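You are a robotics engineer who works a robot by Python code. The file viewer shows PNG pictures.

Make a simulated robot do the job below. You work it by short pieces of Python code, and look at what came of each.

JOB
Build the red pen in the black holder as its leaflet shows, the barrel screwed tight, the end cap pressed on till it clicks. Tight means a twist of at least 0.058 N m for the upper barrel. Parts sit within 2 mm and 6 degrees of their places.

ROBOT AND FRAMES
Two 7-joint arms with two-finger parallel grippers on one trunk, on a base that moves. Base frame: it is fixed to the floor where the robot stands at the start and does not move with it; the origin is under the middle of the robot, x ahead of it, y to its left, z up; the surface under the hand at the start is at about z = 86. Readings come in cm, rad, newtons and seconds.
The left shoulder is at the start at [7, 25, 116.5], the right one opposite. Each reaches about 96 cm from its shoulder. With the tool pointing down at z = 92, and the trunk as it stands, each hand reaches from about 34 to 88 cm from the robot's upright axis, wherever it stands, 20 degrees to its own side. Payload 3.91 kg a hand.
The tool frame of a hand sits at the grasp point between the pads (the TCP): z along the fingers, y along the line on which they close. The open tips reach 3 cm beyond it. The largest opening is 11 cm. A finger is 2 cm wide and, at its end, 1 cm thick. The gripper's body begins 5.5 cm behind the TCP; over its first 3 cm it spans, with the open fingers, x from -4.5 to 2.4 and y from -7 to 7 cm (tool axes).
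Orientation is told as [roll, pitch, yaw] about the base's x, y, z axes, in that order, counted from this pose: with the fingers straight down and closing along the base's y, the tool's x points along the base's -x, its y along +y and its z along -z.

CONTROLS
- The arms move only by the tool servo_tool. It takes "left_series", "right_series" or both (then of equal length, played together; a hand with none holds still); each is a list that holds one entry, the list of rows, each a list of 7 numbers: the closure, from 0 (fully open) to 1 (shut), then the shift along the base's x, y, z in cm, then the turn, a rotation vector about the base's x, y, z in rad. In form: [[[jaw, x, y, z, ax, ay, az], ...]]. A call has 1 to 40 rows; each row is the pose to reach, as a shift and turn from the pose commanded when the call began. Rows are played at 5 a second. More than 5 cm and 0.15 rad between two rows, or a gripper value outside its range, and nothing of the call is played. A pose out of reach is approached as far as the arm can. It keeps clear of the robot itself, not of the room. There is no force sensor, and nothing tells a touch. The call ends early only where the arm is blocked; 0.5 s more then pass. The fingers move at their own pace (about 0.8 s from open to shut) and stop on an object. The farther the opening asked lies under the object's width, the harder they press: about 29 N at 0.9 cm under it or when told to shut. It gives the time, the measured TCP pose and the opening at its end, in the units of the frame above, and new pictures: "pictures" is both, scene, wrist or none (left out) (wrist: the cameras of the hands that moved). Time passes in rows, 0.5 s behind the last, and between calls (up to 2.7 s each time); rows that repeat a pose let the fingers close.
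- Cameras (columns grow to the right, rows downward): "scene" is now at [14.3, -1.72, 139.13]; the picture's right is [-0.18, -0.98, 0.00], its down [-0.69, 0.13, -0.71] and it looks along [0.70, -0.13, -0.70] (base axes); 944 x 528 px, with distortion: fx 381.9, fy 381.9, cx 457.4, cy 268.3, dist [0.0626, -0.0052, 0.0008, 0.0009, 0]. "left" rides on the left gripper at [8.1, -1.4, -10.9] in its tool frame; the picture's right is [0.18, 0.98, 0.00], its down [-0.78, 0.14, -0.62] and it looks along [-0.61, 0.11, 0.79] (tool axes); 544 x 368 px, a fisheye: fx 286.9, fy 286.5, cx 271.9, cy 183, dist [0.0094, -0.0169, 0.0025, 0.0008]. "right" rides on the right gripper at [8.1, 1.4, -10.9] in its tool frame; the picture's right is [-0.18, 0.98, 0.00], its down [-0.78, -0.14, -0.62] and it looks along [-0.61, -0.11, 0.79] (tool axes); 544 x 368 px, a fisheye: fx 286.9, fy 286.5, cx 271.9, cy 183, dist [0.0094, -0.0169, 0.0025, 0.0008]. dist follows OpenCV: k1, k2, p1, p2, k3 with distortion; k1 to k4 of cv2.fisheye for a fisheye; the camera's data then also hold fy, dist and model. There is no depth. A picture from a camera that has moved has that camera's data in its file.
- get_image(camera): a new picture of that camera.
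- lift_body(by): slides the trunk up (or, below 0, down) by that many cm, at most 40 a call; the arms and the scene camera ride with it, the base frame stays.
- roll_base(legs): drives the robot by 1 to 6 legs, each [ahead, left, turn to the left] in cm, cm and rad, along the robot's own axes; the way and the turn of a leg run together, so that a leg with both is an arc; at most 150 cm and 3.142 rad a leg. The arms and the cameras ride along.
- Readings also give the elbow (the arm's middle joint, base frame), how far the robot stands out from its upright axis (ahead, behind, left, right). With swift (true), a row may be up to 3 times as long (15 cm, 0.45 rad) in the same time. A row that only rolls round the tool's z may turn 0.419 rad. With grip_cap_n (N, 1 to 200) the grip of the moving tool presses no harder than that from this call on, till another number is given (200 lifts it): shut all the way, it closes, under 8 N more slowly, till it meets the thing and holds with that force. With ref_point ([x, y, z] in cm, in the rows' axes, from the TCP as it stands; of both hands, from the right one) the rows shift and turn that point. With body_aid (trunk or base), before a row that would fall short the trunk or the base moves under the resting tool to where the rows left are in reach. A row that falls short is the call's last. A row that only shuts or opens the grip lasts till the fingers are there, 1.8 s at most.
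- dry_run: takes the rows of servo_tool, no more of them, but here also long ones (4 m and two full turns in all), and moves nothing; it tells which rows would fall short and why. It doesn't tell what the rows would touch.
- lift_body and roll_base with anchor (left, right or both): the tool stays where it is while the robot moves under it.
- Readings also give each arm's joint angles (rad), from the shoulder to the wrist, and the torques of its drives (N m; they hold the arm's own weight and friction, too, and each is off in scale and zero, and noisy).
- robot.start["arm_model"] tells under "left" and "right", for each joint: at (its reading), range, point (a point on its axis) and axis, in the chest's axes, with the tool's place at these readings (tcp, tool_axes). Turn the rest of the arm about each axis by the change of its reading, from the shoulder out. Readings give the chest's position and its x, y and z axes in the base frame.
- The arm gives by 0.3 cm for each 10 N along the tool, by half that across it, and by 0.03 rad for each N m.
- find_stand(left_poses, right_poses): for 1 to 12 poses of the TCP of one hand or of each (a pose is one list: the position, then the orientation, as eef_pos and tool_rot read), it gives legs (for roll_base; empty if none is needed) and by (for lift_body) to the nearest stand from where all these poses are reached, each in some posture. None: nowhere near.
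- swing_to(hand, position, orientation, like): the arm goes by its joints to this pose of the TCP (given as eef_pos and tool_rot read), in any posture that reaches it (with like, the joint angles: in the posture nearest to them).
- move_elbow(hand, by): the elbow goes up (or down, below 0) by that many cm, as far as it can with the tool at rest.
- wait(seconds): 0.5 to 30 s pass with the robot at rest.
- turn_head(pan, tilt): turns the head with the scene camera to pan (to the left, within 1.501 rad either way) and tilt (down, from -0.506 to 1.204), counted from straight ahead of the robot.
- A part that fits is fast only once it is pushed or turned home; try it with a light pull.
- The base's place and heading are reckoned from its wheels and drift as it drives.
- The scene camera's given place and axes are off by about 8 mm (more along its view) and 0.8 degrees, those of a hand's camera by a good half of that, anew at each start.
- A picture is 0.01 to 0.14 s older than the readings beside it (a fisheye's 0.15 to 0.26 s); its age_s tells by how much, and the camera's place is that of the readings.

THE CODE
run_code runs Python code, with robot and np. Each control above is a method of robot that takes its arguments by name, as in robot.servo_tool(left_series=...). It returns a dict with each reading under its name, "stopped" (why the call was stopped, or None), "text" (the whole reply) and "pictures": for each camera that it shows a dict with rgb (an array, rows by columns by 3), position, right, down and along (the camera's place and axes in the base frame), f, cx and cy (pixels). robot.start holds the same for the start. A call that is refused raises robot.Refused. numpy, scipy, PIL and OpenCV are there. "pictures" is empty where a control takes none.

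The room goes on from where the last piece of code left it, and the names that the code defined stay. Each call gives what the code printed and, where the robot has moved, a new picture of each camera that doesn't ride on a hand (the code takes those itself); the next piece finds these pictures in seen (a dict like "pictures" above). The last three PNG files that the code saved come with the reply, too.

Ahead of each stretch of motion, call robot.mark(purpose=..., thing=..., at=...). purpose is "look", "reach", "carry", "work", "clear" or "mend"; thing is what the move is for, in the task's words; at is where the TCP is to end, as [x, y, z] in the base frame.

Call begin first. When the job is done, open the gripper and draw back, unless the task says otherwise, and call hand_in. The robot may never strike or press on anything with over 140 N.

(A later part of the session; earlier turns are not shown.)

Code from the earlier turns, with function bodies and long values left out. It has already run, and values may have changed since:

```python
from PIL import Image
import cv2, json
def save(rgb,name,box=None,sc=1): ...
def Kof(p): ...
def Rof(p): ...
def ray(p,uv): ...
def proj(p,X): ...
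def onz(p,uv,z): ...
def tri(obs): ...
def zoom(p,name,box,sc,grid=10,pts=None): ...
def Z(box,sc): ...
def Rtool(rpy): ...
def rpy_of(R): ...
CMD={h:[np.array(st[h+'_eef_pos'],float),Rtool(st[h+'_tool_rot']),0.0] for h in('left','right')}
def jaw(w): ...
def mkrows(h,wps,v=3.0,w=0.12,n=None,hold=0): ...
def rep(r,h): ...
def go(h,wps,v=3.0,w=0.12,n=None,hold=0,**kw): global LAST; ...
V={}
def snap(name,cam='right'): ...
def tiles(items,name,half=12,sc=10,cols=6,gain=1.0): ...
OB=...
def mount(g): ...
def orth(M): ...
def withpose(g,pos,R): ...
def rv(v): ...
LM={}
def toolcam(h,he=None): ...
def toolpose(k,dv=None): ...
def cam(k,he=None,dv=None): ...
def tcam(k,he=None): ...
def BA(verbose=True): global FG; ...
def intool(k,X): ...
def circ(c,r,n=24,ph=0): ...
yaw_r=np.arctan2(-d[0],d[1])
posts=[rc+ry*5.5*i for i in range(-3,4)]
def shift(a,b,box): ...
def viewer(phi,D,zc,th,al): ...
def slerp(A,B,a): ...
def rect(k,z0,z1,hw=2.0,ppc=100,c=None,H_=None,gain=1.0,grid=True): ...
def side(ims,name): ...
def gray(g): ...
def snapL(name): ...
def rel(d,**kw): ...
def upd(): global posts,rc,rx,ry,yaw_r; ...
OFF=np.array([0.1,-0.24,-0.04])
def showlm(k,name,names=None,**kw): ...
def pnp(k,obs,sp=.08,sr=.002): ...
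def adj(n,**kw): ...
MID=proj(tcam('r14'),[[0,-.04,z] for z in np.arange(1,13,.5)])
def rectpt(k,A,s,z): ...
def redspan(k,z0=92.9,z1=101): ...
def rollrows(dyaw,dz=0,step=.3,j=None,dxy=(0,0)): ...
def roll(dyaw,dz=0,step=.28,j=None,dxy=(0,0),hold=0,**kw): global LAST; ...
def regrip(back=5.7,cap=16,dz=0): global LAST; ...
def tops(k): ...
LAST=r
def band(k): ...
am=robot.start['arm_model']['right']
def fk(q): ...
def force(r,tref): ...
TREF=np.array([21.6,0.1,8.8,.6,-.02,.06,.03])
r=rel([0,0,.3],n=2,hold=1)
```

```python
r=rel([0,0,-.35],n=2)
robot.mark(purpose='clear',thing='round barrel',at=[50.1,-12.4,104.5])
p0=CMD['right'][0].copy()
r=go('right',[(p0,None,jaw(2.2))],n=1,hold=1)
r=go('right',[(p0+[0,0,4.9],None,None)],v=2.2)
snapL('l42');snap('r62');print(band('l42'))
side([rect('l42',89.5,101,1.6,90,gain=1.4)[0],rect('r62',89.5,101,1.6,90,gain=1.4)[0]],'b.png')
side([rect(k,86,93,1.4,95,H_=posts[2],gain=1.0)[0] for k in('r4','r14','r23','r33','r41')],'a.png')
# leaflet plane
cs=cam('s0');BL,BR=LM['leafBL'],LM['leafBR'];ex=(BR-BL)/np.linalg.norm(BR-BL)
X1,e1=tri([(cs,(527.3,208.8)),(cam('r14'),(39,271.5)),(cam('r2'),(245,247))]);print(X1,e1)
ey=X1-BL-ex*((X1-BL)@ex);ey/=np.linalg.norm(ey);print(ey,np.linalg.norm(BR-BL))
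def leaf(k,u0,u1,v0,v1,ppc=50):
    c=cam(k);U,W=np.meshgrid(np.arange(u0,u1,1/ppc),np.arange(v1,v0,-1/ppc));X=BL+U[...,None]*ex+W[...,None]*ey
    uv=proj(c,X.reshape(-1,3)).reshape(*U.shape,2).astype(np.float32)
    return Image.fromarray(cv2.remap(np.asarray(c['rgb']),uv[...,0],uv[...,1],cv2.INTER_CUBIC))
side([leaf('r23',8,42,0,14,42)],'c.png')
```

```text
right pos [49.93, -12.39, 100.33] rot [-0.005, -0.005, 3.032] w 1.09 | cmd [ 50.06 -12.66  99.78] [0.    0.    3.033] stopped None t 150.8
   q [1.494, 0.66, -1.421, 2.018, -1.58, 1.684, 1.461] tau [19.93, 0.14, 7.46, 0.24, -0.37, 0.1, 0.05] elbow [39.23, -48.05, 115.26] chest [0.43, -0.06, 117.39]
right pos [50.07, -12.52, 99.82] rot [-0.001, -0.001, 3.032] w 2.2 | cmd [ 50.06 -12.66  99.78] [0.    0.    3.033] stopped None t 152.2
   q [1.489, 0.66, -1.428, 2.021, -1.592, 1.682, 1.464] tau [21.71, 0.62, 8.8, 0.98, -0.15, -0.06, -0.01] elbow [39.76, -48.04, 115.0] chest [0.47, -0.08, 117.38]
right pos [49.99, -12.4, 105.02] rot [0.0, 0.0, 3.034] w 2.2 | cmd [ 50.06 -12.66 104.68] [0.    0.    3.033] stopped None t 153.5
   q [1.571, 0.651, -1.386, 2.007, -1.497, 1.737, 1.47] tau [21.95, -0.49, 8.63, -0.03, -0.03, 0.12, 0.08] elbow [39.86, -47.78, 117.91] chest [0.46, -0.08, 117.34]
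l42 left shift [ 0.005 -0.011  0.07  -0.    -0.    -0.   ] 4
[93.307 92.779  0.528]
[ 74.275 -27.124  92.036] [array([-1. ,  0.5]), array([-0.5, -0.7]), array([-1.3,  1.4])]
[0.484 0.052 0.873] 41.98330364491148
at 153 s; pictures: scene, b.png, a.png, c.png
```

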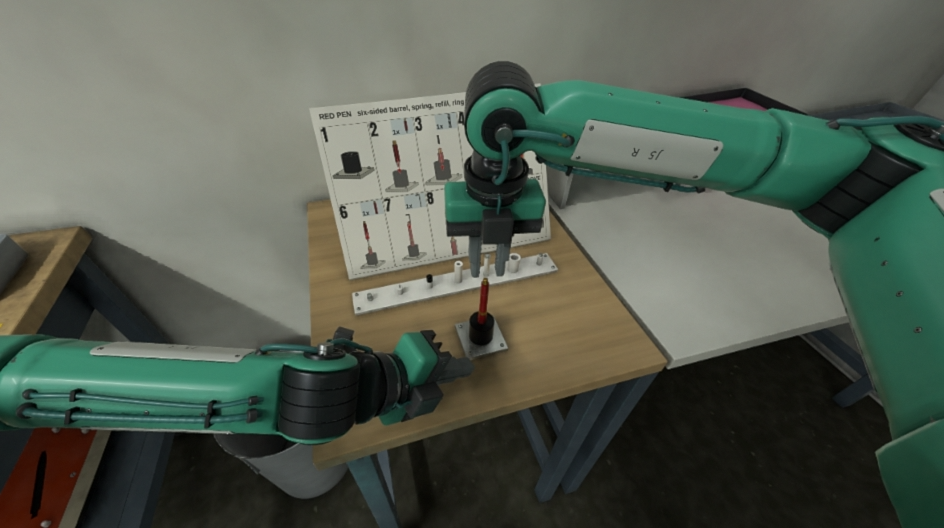

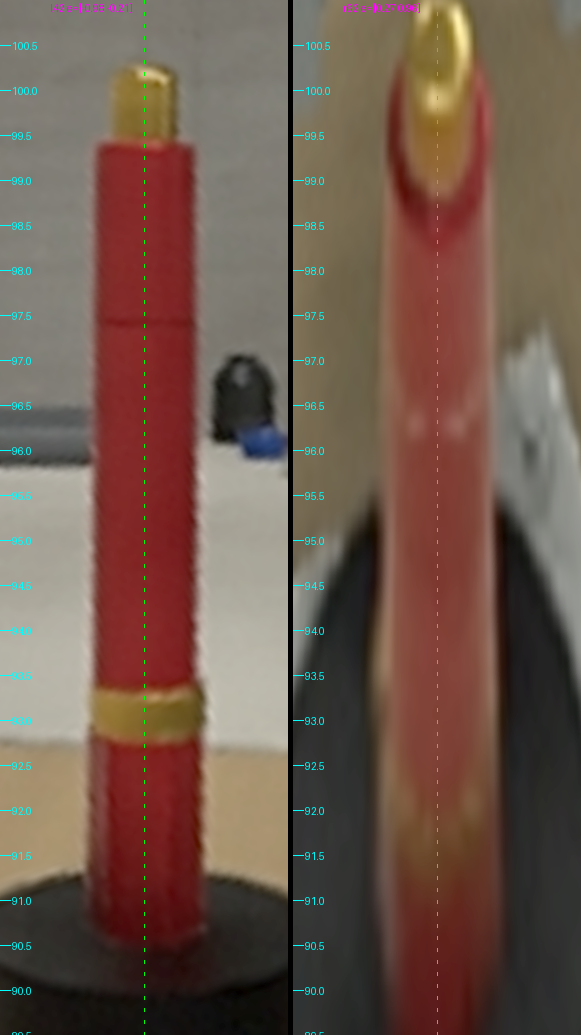

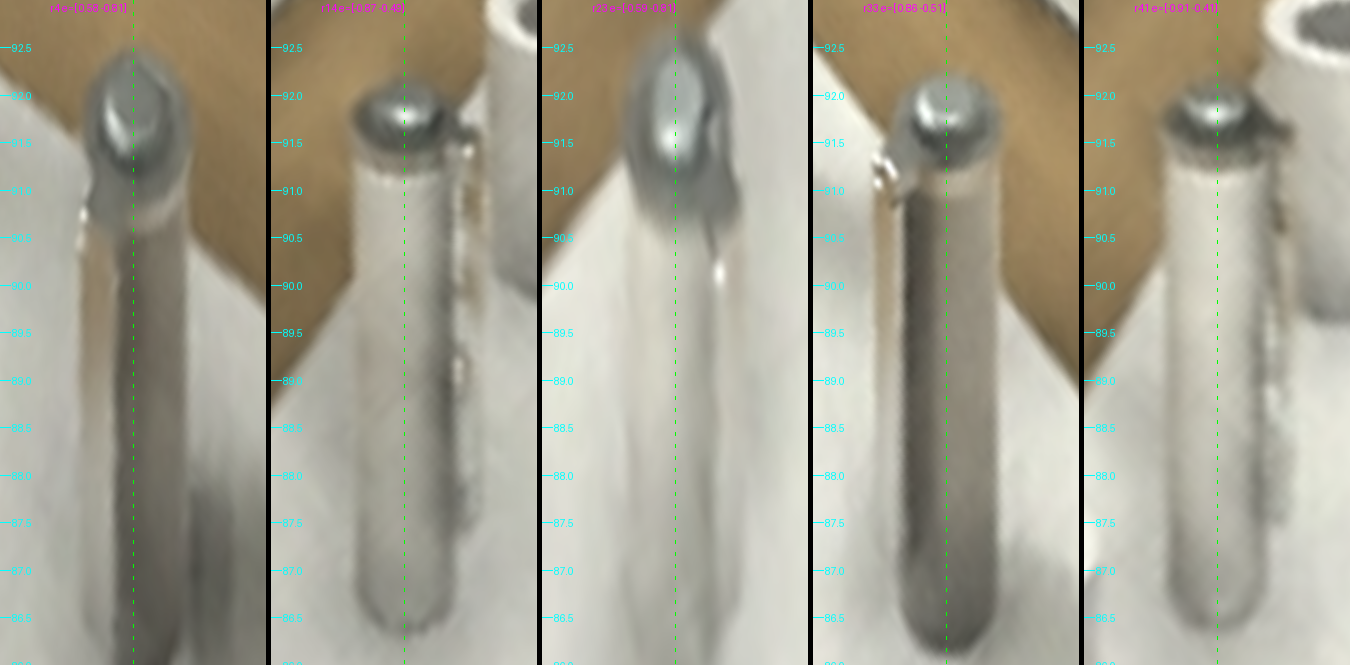

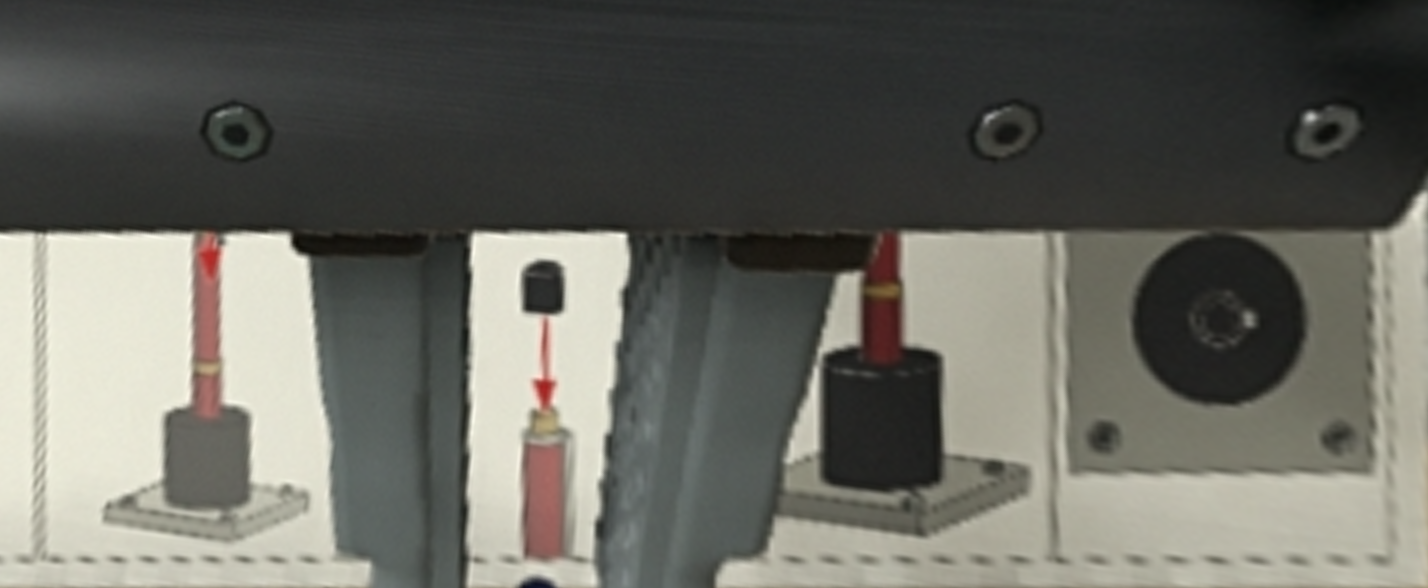

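```python
def gam(I,g): return Image.fromarray((255*(np.asarray(I)/255.)**(1/g)).astype(np.uint8))
side([gam(leaf(k,34.5,39.5,4,9,90),1.8) for k in('r23','r14','r2')],'a.png')
side([gam(leaf(k,27,31,3,10,80),1.6) for k in('r23','r3','r4','r33')],'b.png')
side([gam(leaf(k,1,17,15,27,45),1.5) for k in('s0','l0')],'c.png')
```

```text
at 153 s; pictures: a.png, b.png, c.png
```

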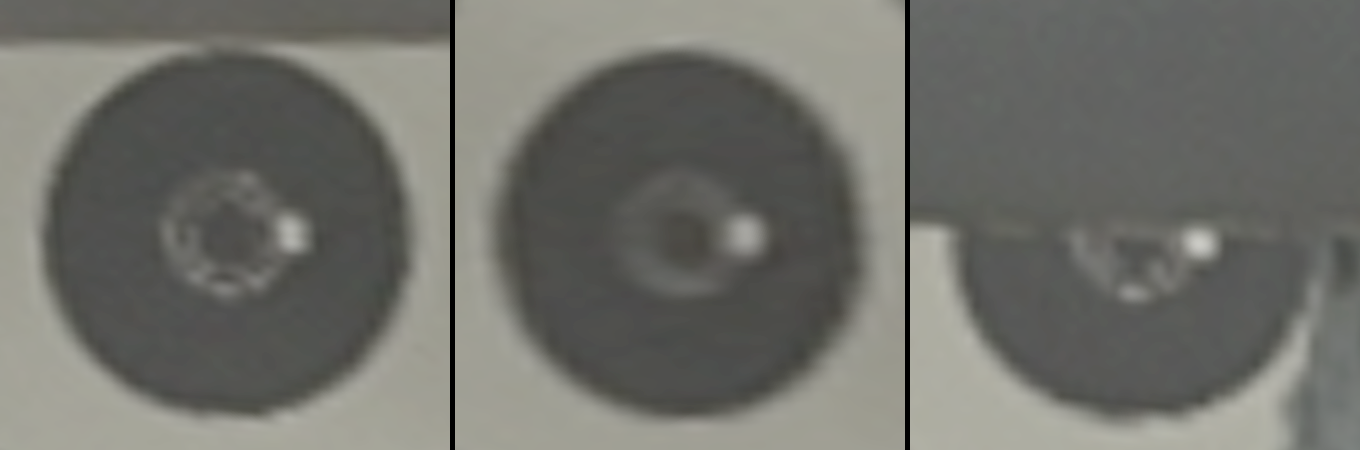

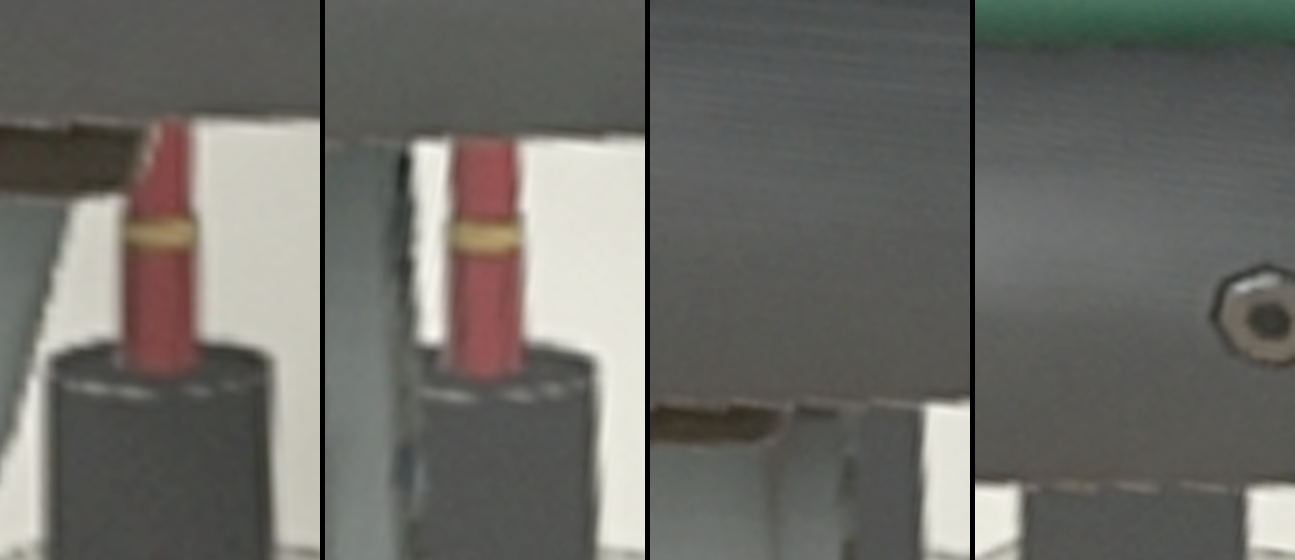

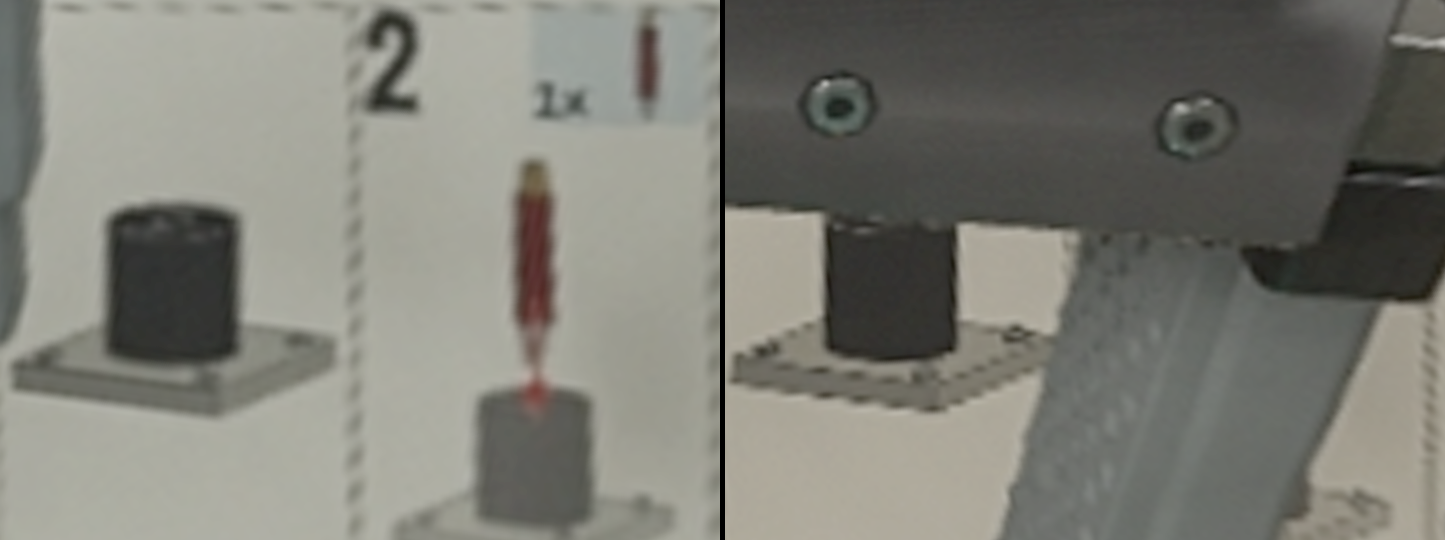

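```python
zoom(V['s0'],'a.png',(520,65,560,100),12,10)
for lean in(15,18,20,22,25,28,30):
    n=np.array([np.cos(yaw_r),np.sin(yaw_r),0]);up=n*np.sin(np.radians(lean))+[0,0,np.cos(np.radians(lean))]
    print(lean,proj(cs,BR+29.7*up),proj(cs,BL+29.7*up))
CL=LM['clippin'].copy();print(CL)
tg=np.array([CL[0],CL[1],94.4])+OFF
wps=[([56,-14.2,104.3],[0,0,-3.2],jaw(2.2)),(tg+[-.6,0,4.5],[0,0,.105-np.pi],None),(tg+[0,0,3],None,None),(tg+[0,0,1.0],None,None)]
rows,_=mkrows('right',wps,3,.12);print(robot.dry_run(right_series=[rows])['text'])
```

```text
15 [561.822  75.571] [302.444 102.663]
18 [557.267  75.404] [303.15  101.774]
20 [554.319  75.592] [303.689 101.534]
22 [551.444  76.007] [304.279 101.562]
25 [547.277  77.034] [305.252 102.078]
28 [543.288  78.517] [306.32  103.129]
30 [540.731  79.742] [307.08  104.106]
[ 63.524 -16.404  91.805]
every row is in reach
at 153 s; pictures: scene, a.png
```

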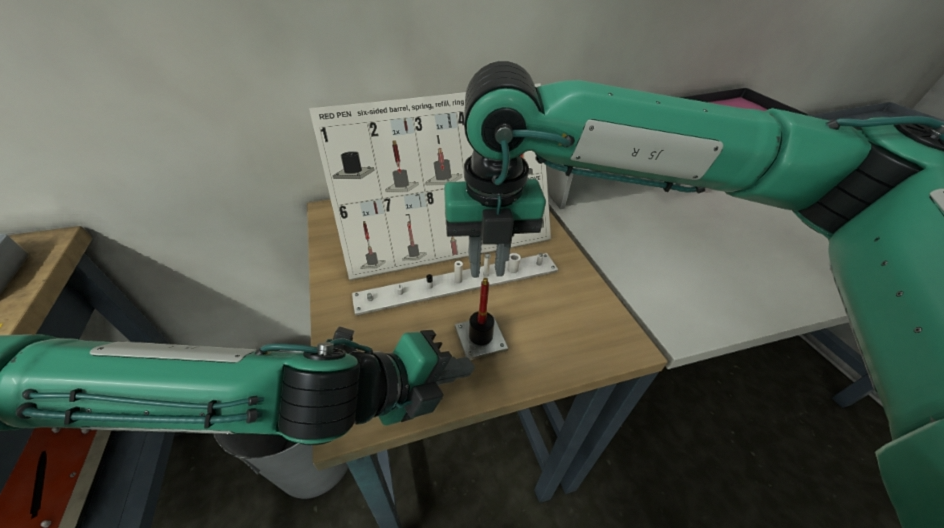

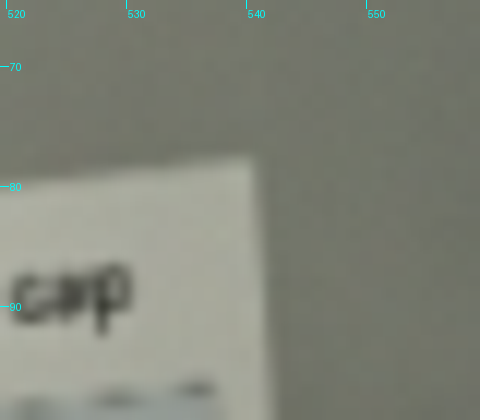

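```python
robot.mark(purpose='reach',thing='clip',at=list(map(float,tg)))
r=go('right',wps,v=3,hold=2)
snap('r63')
pr=showlm('r63','a.png',['rNL','rFL','rNR','rFR','cNR','cFR','ringpin','cuptop','clippin','tubetop','captop','hFR','hFL','hNR','hcFR'],half=20,sc=6,gain=1.2);print(pr)
zoom(V['r63'],'b.png',(235,80,325,175),10,10,MID)
save(V['r63']['rgb'],'r.png',None,2)
```

```text
right pos [63.56, -16.28, 95.45] rot [0.0, -0.007, -3.039] w 2.2 | cmd [ 63.62 -16.64  95.36] [ 0.     0.    -3.037] stopped None t 156.0
   q [1.449, 0.599, -1.459, 1.583, -1.67, 1.616, 0.874] tau [25.53, 0.44, 9.43, 1.9, -0.09, -0.04, 0.08] elbow [40.87, -45.68, 113.48] chest [0.47, 0.05, 117.34]
{'rNL': array([ 47.501, 173.558]), 'rFL': array([ 31.631, 146.647]), 'rNR': array([449.852, 106.583]), 'rFR': array([453.849,  65.435]), 'cNR': array([455.172, 113.807]), 'cFR': array([461.29,  54.96]), 'ringpin': array([443.497, 100.989]), 'cuptop': array([369.253, 112.18 ]), 'clippin': array([280.153, 139.026]), 'tubetop': array([189.258, 148.595]), 'captop': array([126.648, 148.718]), 'hFR': array([267.225, 213.833]), 'hFL': array([211.201, 220.192]), 'hNR': array([277.057, 249.905]), 'hcFR': array([273.74 , 205.518])}
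at 156 s; pictures: scene, a.png, b.png, r.png
```

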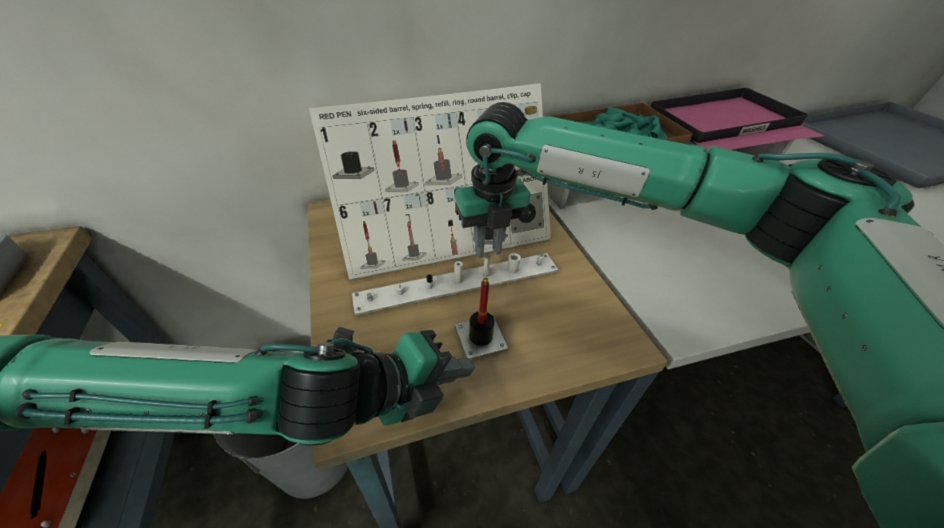

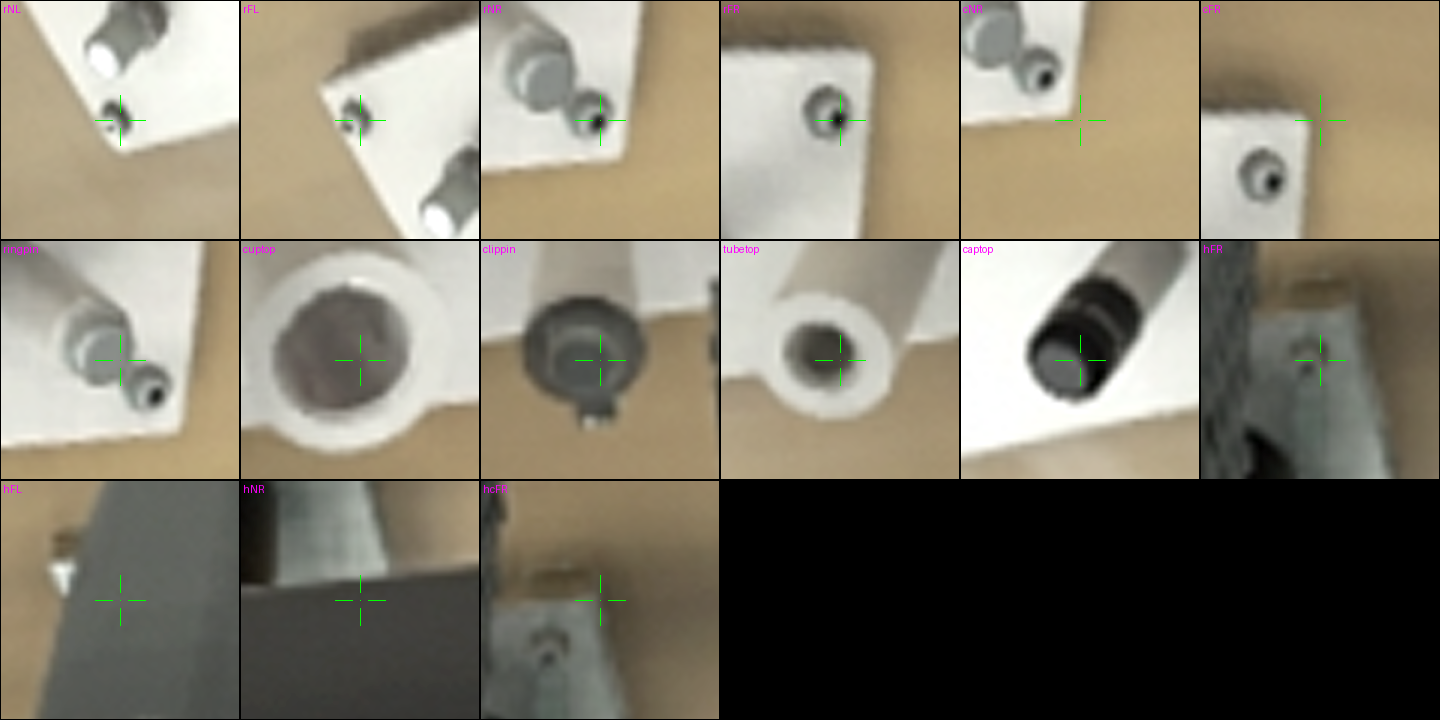

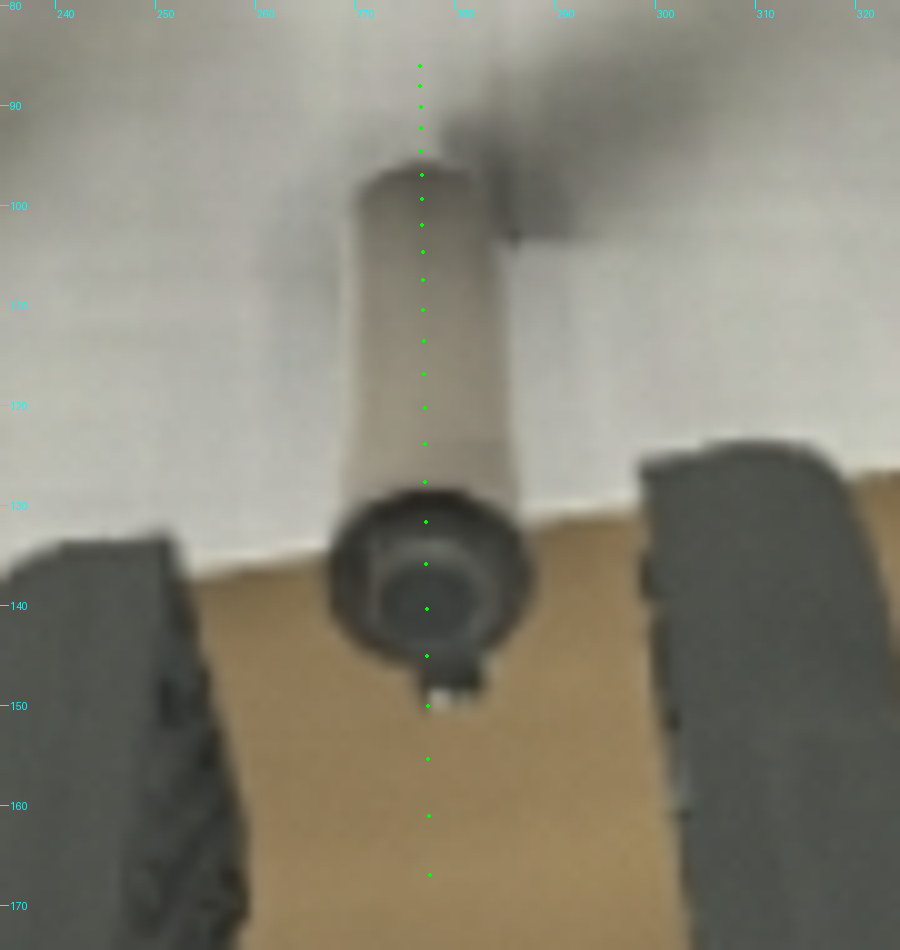

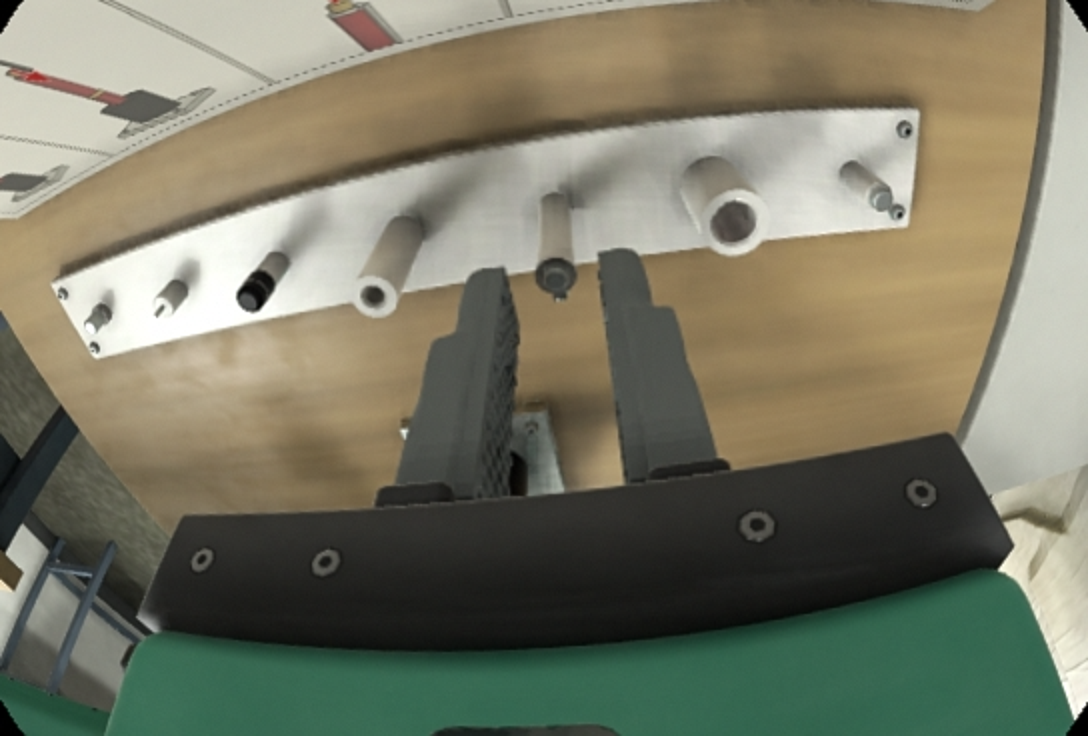

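```python
ds=dict(rNL=(-.8,-.3),rFL=(-1,-.3),rNR=(-1.5,-1),rFR=(-2.3,-1.4),cNR=(-1.2,-.6),cFR=(-1.6,-1),ringpin=(-2.7,-.5),cuptop=(-3,-1),tubetop=(-3.2,-.7))
pnp('r63',[(LM[n],pr[n]+d) for n,d in ds.items()],sp=.12,sr=.003)
print(toolpose('r63')[0],rpy_of(toolpose('r63')[1]))
z63=Z((235,80),10)
print(tri([(cam('r63'),z63(428,603))]+[(cam(v),uv) for v,uv in OB['clippin'].items() if v[0]=='r']))
ims=[]
for k in('r63','r4','r33','r14','r41','r23'):
    pts=np.r_[circ([CL[0],CL[1],91.7],.56,20),circ([CL[0],CL[1],91.55],.56,20)];uv=proj(cam(k),CL).astype(int)
    ims.append(zoom(V[k],None,(uv[0]-15,uv[1]-15,uv[0]+15,uv[1]+15),15,0,proj(cam(k),pts)))
side(ims[:3],'a.png');side(ims[3:],'b.png')
print(intool('r63',[CL[0],CL[1],91.62]))
```

```text
r63 dv [-0.054 -0.205  0.012  0.002 -0.    -0.001] res [-0.1 -0.1  0.1  0.  -0.2  0.2  0.4  0.3 -0.4 -0.2 -0.2 -0.1  0.5 -0.5 -0.   0.1  0.   0.1]
[ 63.506 -16.485  95.462] [-0.002 -0.007 -3.04 ]
(array([ 63.5  , -16.418,  91.828]), [array([-0.6, -1. ]), array([ 0.1, -0.4]), array([ 0.2, -0.2]), array([-0.3, -0.2]), array([-0.5,  0.9]), array([-0. , -0.6])])
[ 0.052 -0.072  3.842]
at 156 s; pictures: a.png, b.png
```

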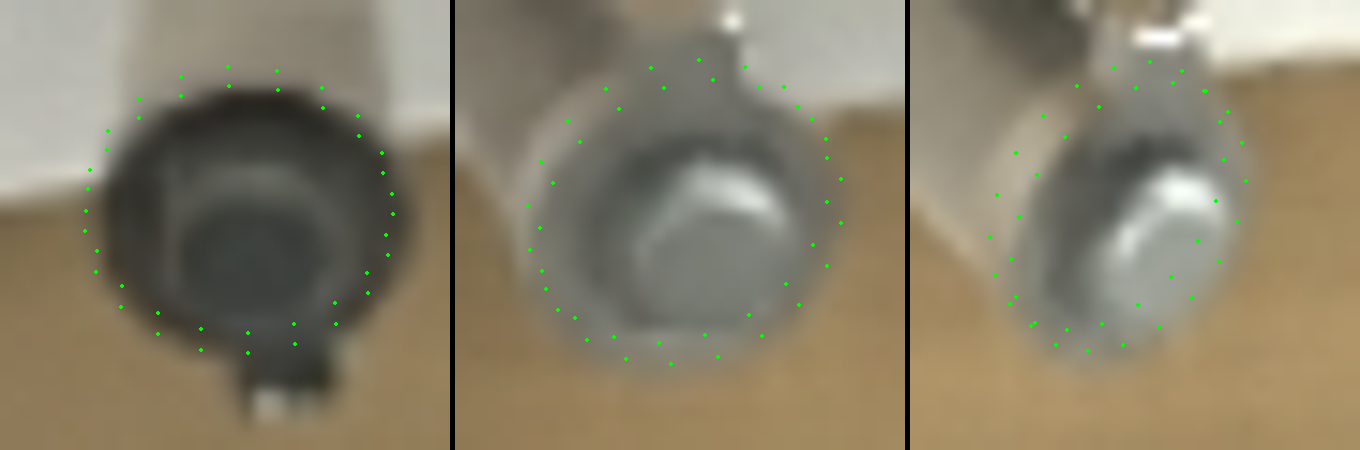

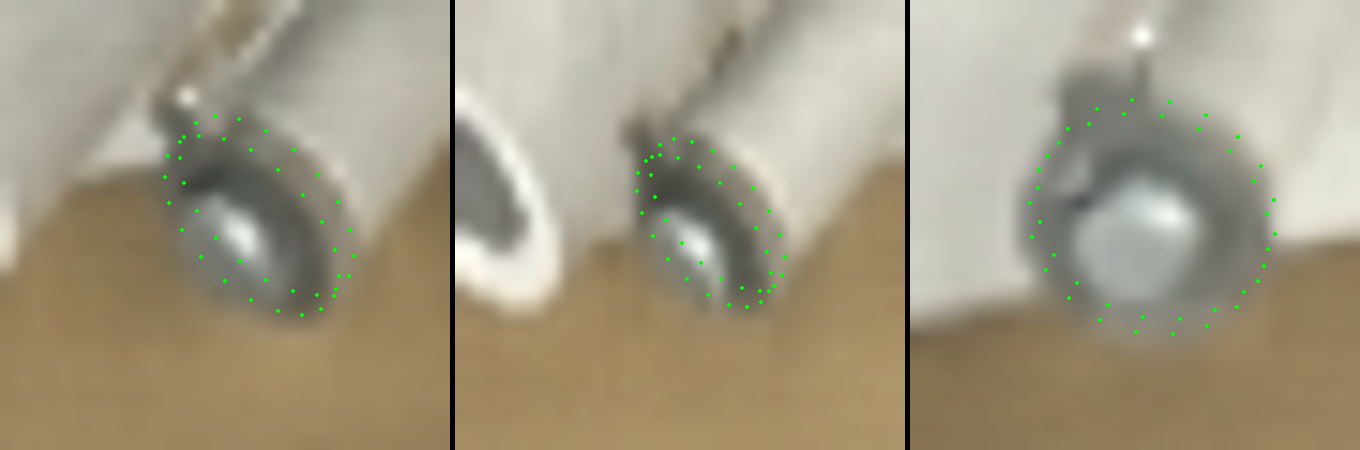

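```python
p0=CMD['right'][0]+[0,0,-1.05]
r=go('right',[(p0,None,jaw(1.7))],v=.5,hold=1)
snap('r64')
r=go('right',[(p0,None,1.0)],n=1,hold=2,grip_cap_n=10)
snap('r65')
side([zoom((255*(V[k]['rgb']/255.)**(1/1.5)).astype(np.uint8),None,(245,100,310,175),10,10,MID) for k in('r64','r65')],'a.png')
```

```text
right pos [63.57, -16.27, 94.42] rot [0.0, -0.003, -3.038] w 1.72 | cmd [ 63.62 -16.64  94.31] [ 0.     0.    -3.037] stopped None t 157.5
   q [1.433, 0.6, -1.466, 1.585, -1.684, 1.6, 0.874] tau [26.16, 0.12, 9.27, 1.77, -0.1, 0.08, 0.05] elbow [40.86, -45.66, 113.03] chest [0.47, 0.05, 117.34]
right pos [63.59, -16.3, 94.42] rot [0.001, -0.008, -3.037] w 1.07 | cmd [ 63.62 -16.64  94.31] [ 0.     0.    -3.037] stopped None t 158.9
   q [1.433, 0.599, -1.466, 1.583, -1.682, 1.602, 0.873] tau [25.14, 0.52, 9.36, 1.74, -0.06, -0.05, 0.05] elbow [40.93, -45.84, 112.72] chest [0.46, 0.05, 117.34]
at 159 s; pictures: scene, a.png
```

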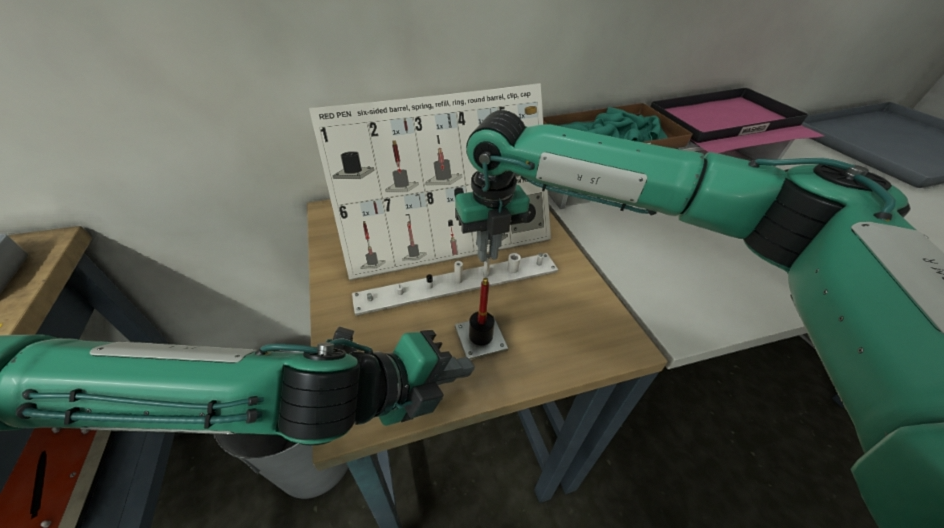

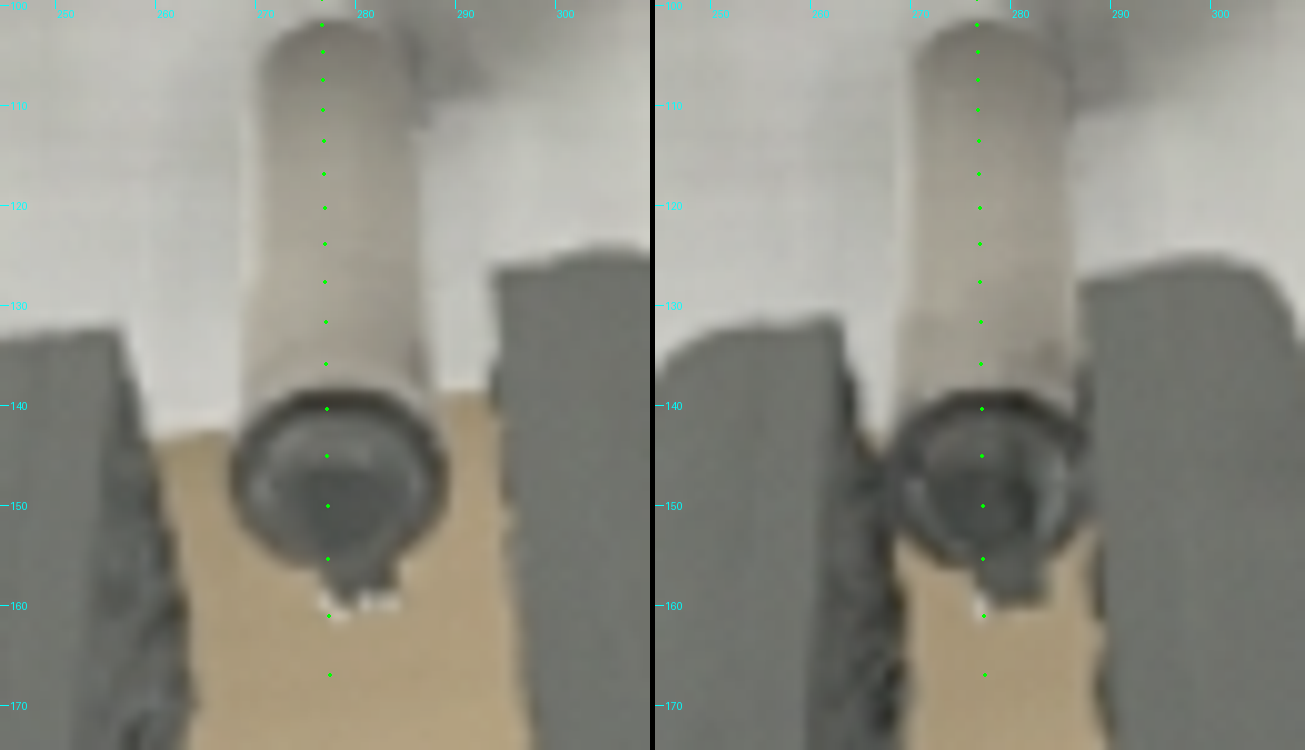

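```python
robot.mark(purpose='carry',thing='clip',at=[50.05,-12.35,102.7])
p0=CMD['right'][0].copy()
r=go('right',[(p0+[0,0,.8],None,None),(p0+[-.5,0,2.0],None,None)],v=.6)
snap('r66')
zoom((255*(V['r66']['rgb']/255.)**(1/1.5)).astype(np.uint8),'a.png',(245,100,310,175),10,10,MID)
print(r['right_gripper_width'])
```

```text
right pos [63.08, -16.47, 96.41] rot [0.0, -0.005, -3.039] w 1.05 | cmd [ 63.12 -16.64  96.31] [ 0.     0.    -3.037] stopped None t 160.4
   q [1.457, 0.607, -1.45, 1.606, -1.662, 1.63, 0.887] tau [25.27, 0.48, 9.68, 1.3, 0.05, 0.07, -0.01] elbow [40.6, -46.24, 113.91] chest [0.45, 0.06, 117.34]
1.05
at 160 s; pictures: scene, a.png
```

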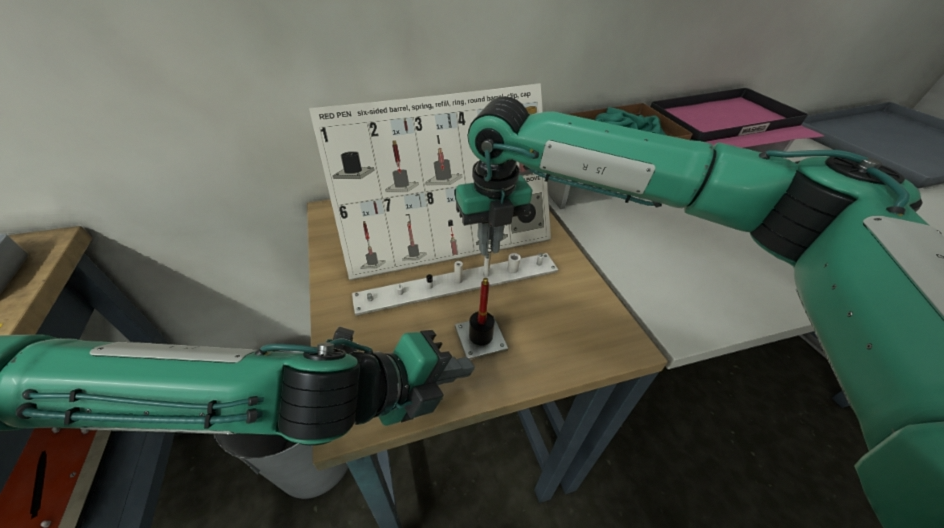

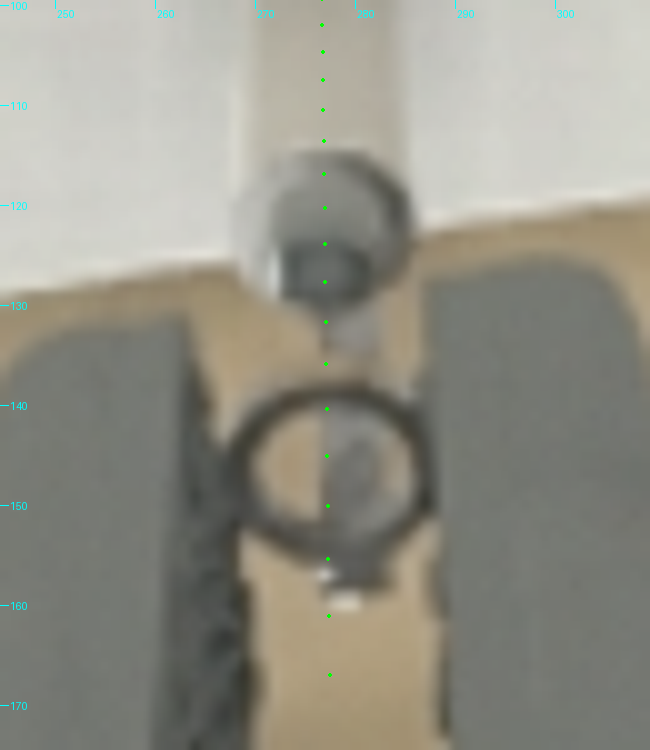

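```python
r=go('right',[([60,-16.8,101],None,None),([53,-16.2,104.8],None,None),([49.7,-15,105.0],None,None),([49.7,-12.6,104.8],None,None),([49.75,-12.6,103.7],None,None)],v=2.6,hold=2)
snapL('l43');snap('r67')
side([rect('l43',95,102.5,1.8,140,gain=1.4)[0],rect('r67',95,102.5,1.6,140,gain=1.4)[0]],'b.png')
```

```text
right pos [49.6, -12.46, 103.75] rot [-0.001, -0.008, -3.041] w 1.05 | cmd [ 49.75 -12.6  103.7 ] [ 0.     0.    -3.037] stopped None t 163.3
   q [1.552, 0.651, -1.389, 2.016, -1.508, 1.733, 1.265] tau [21.44, 0.58, 8.68, 0.46, 0.02, -0.01, -0.04] elbow [40.09, -47.53, 117.18] chest [0.42, -0.08, 117.28]
l43 left shift [ 0.008  0.002  0.085 -0.    -0.    -0.   ] 4
at 163 s; pictures: scene, b.png
```

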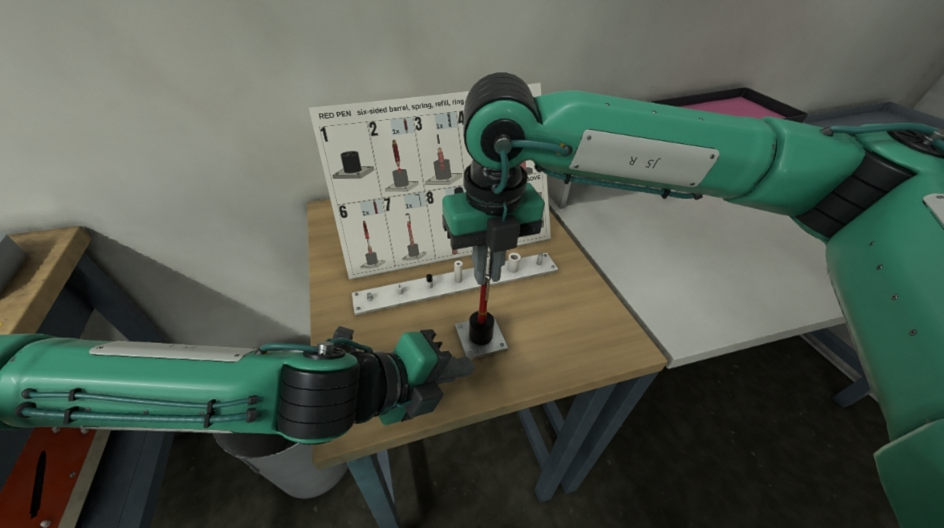

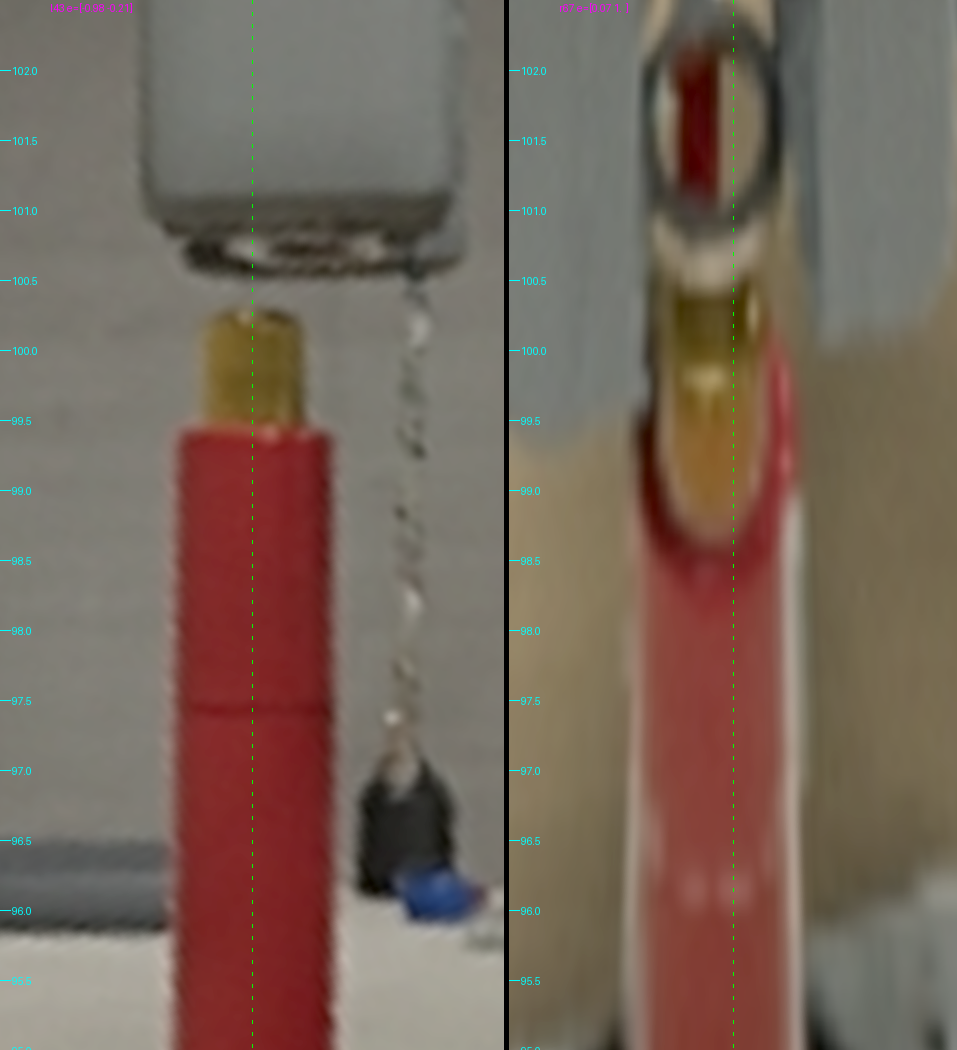

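```python
p0=CMD['right'][0].copy()
r=go('right',[(p0+[.40,-.01,-.2],[0,.014,.105-np.pi],None),(p0+[.40,-.01,-.36],None,None)],v=.2,hold=1)
snapL('l44');snap('r68')
side([rect('l44',95,102.5,1.8,140,gain=1.4)[0],rect('r68',95,102.5,1.6,140,gain=1.4)[0]],'b.png')
side([rect('l44',99,101.5,1.6,300,gain=1.6)[0]],'a.png')
```

```text
right pos [50.05, -12.44, 103.37] rot [-0.004, 0.011, -3.038] w 1.05 | cmd [ 50.15 -12.61 103.34] [ 0.     0.014 -3.037] stopped None t 164.7
   q [1.546, 0.656, -1.393, 2.014, -1.531, 1.719, 1.257] tau [21.46, 0.25, 8.72, 0.79, -0.12, -0.07, 0.07] elbow [39.76, -47.79, 116.72] chest [0.43, -0.07, 117.28]
l44 left shift [ 0.01  -0.017  0.079 -0.    -0.    -0.   ] 4
at 165 s; pictures: scene, b.png, a.png
```

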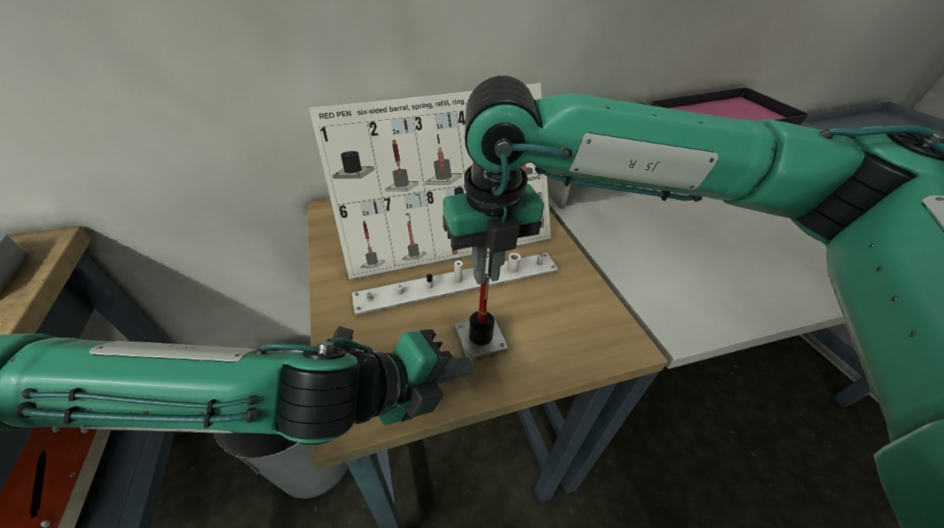

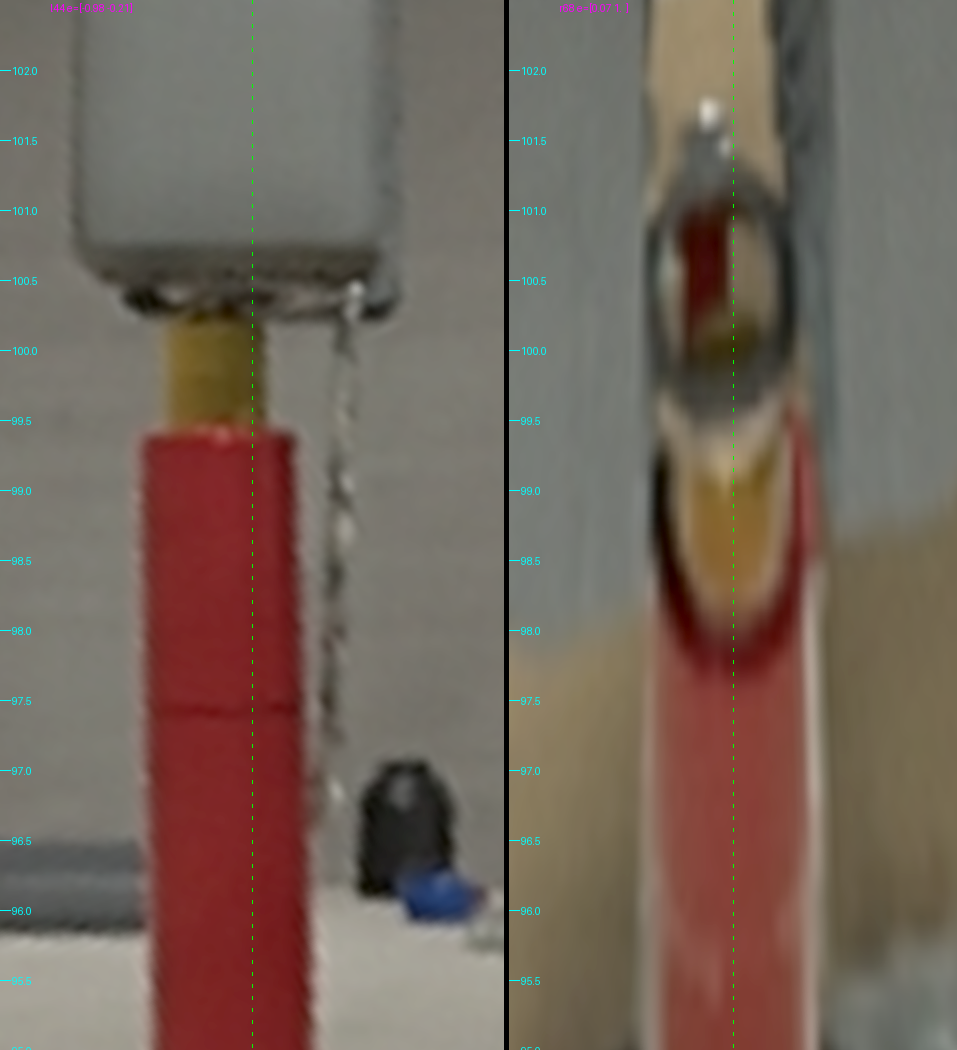

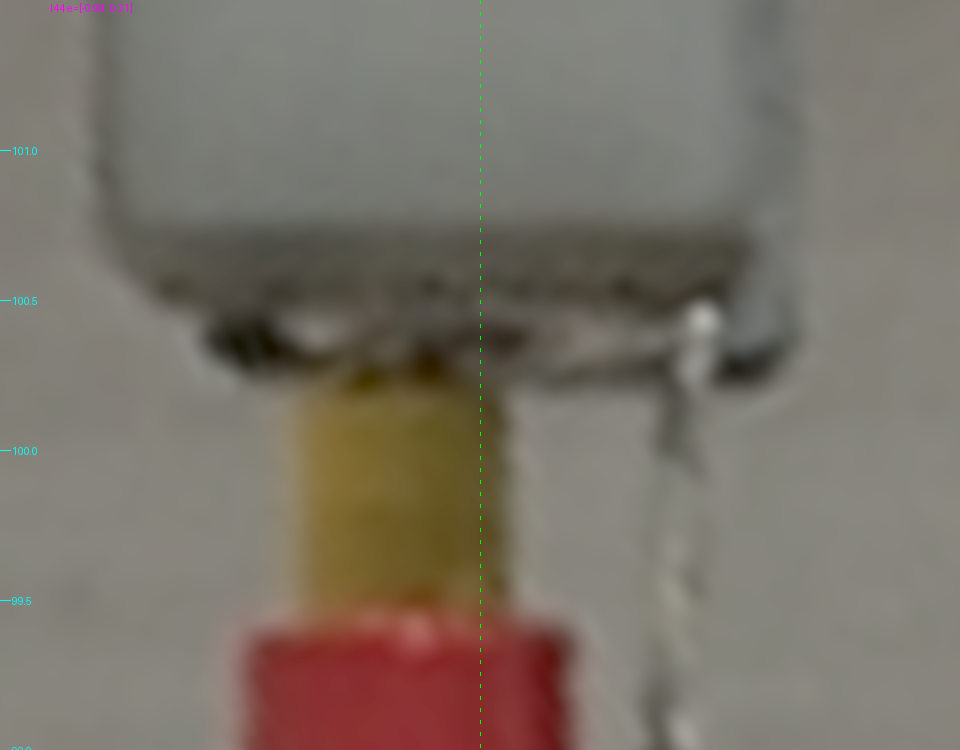

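```python
side([zoom((255*(V[k]['rgb']/255.)**(1/1.5)).astype(np.uint8),None,(262,120,294,168),11,10) for k in('r65','r66','r67','r68')],'a.png')
ims=[]
for k in('l43','l44'):
    acc=[]
    if k=='l44':
        for i in range(6): acc.append(robot.get_image(camera='left')['pictures']['left']['rgb'].astype(float))
        V[k]['rgb']=np.mean(acc,0).astype(np.uint8)
    I,raw,s,z,e=rect(k,95.8,101.2,1.6,190)
    a=np.clip((np.asarray(I).astype(float)-50)*2.2,0,255).astype(np.uint8);ims.append(Image.fromarray(a))
side(ims,'b.png')
```

```text
at 165 s; pictures: a.png, b.png
```

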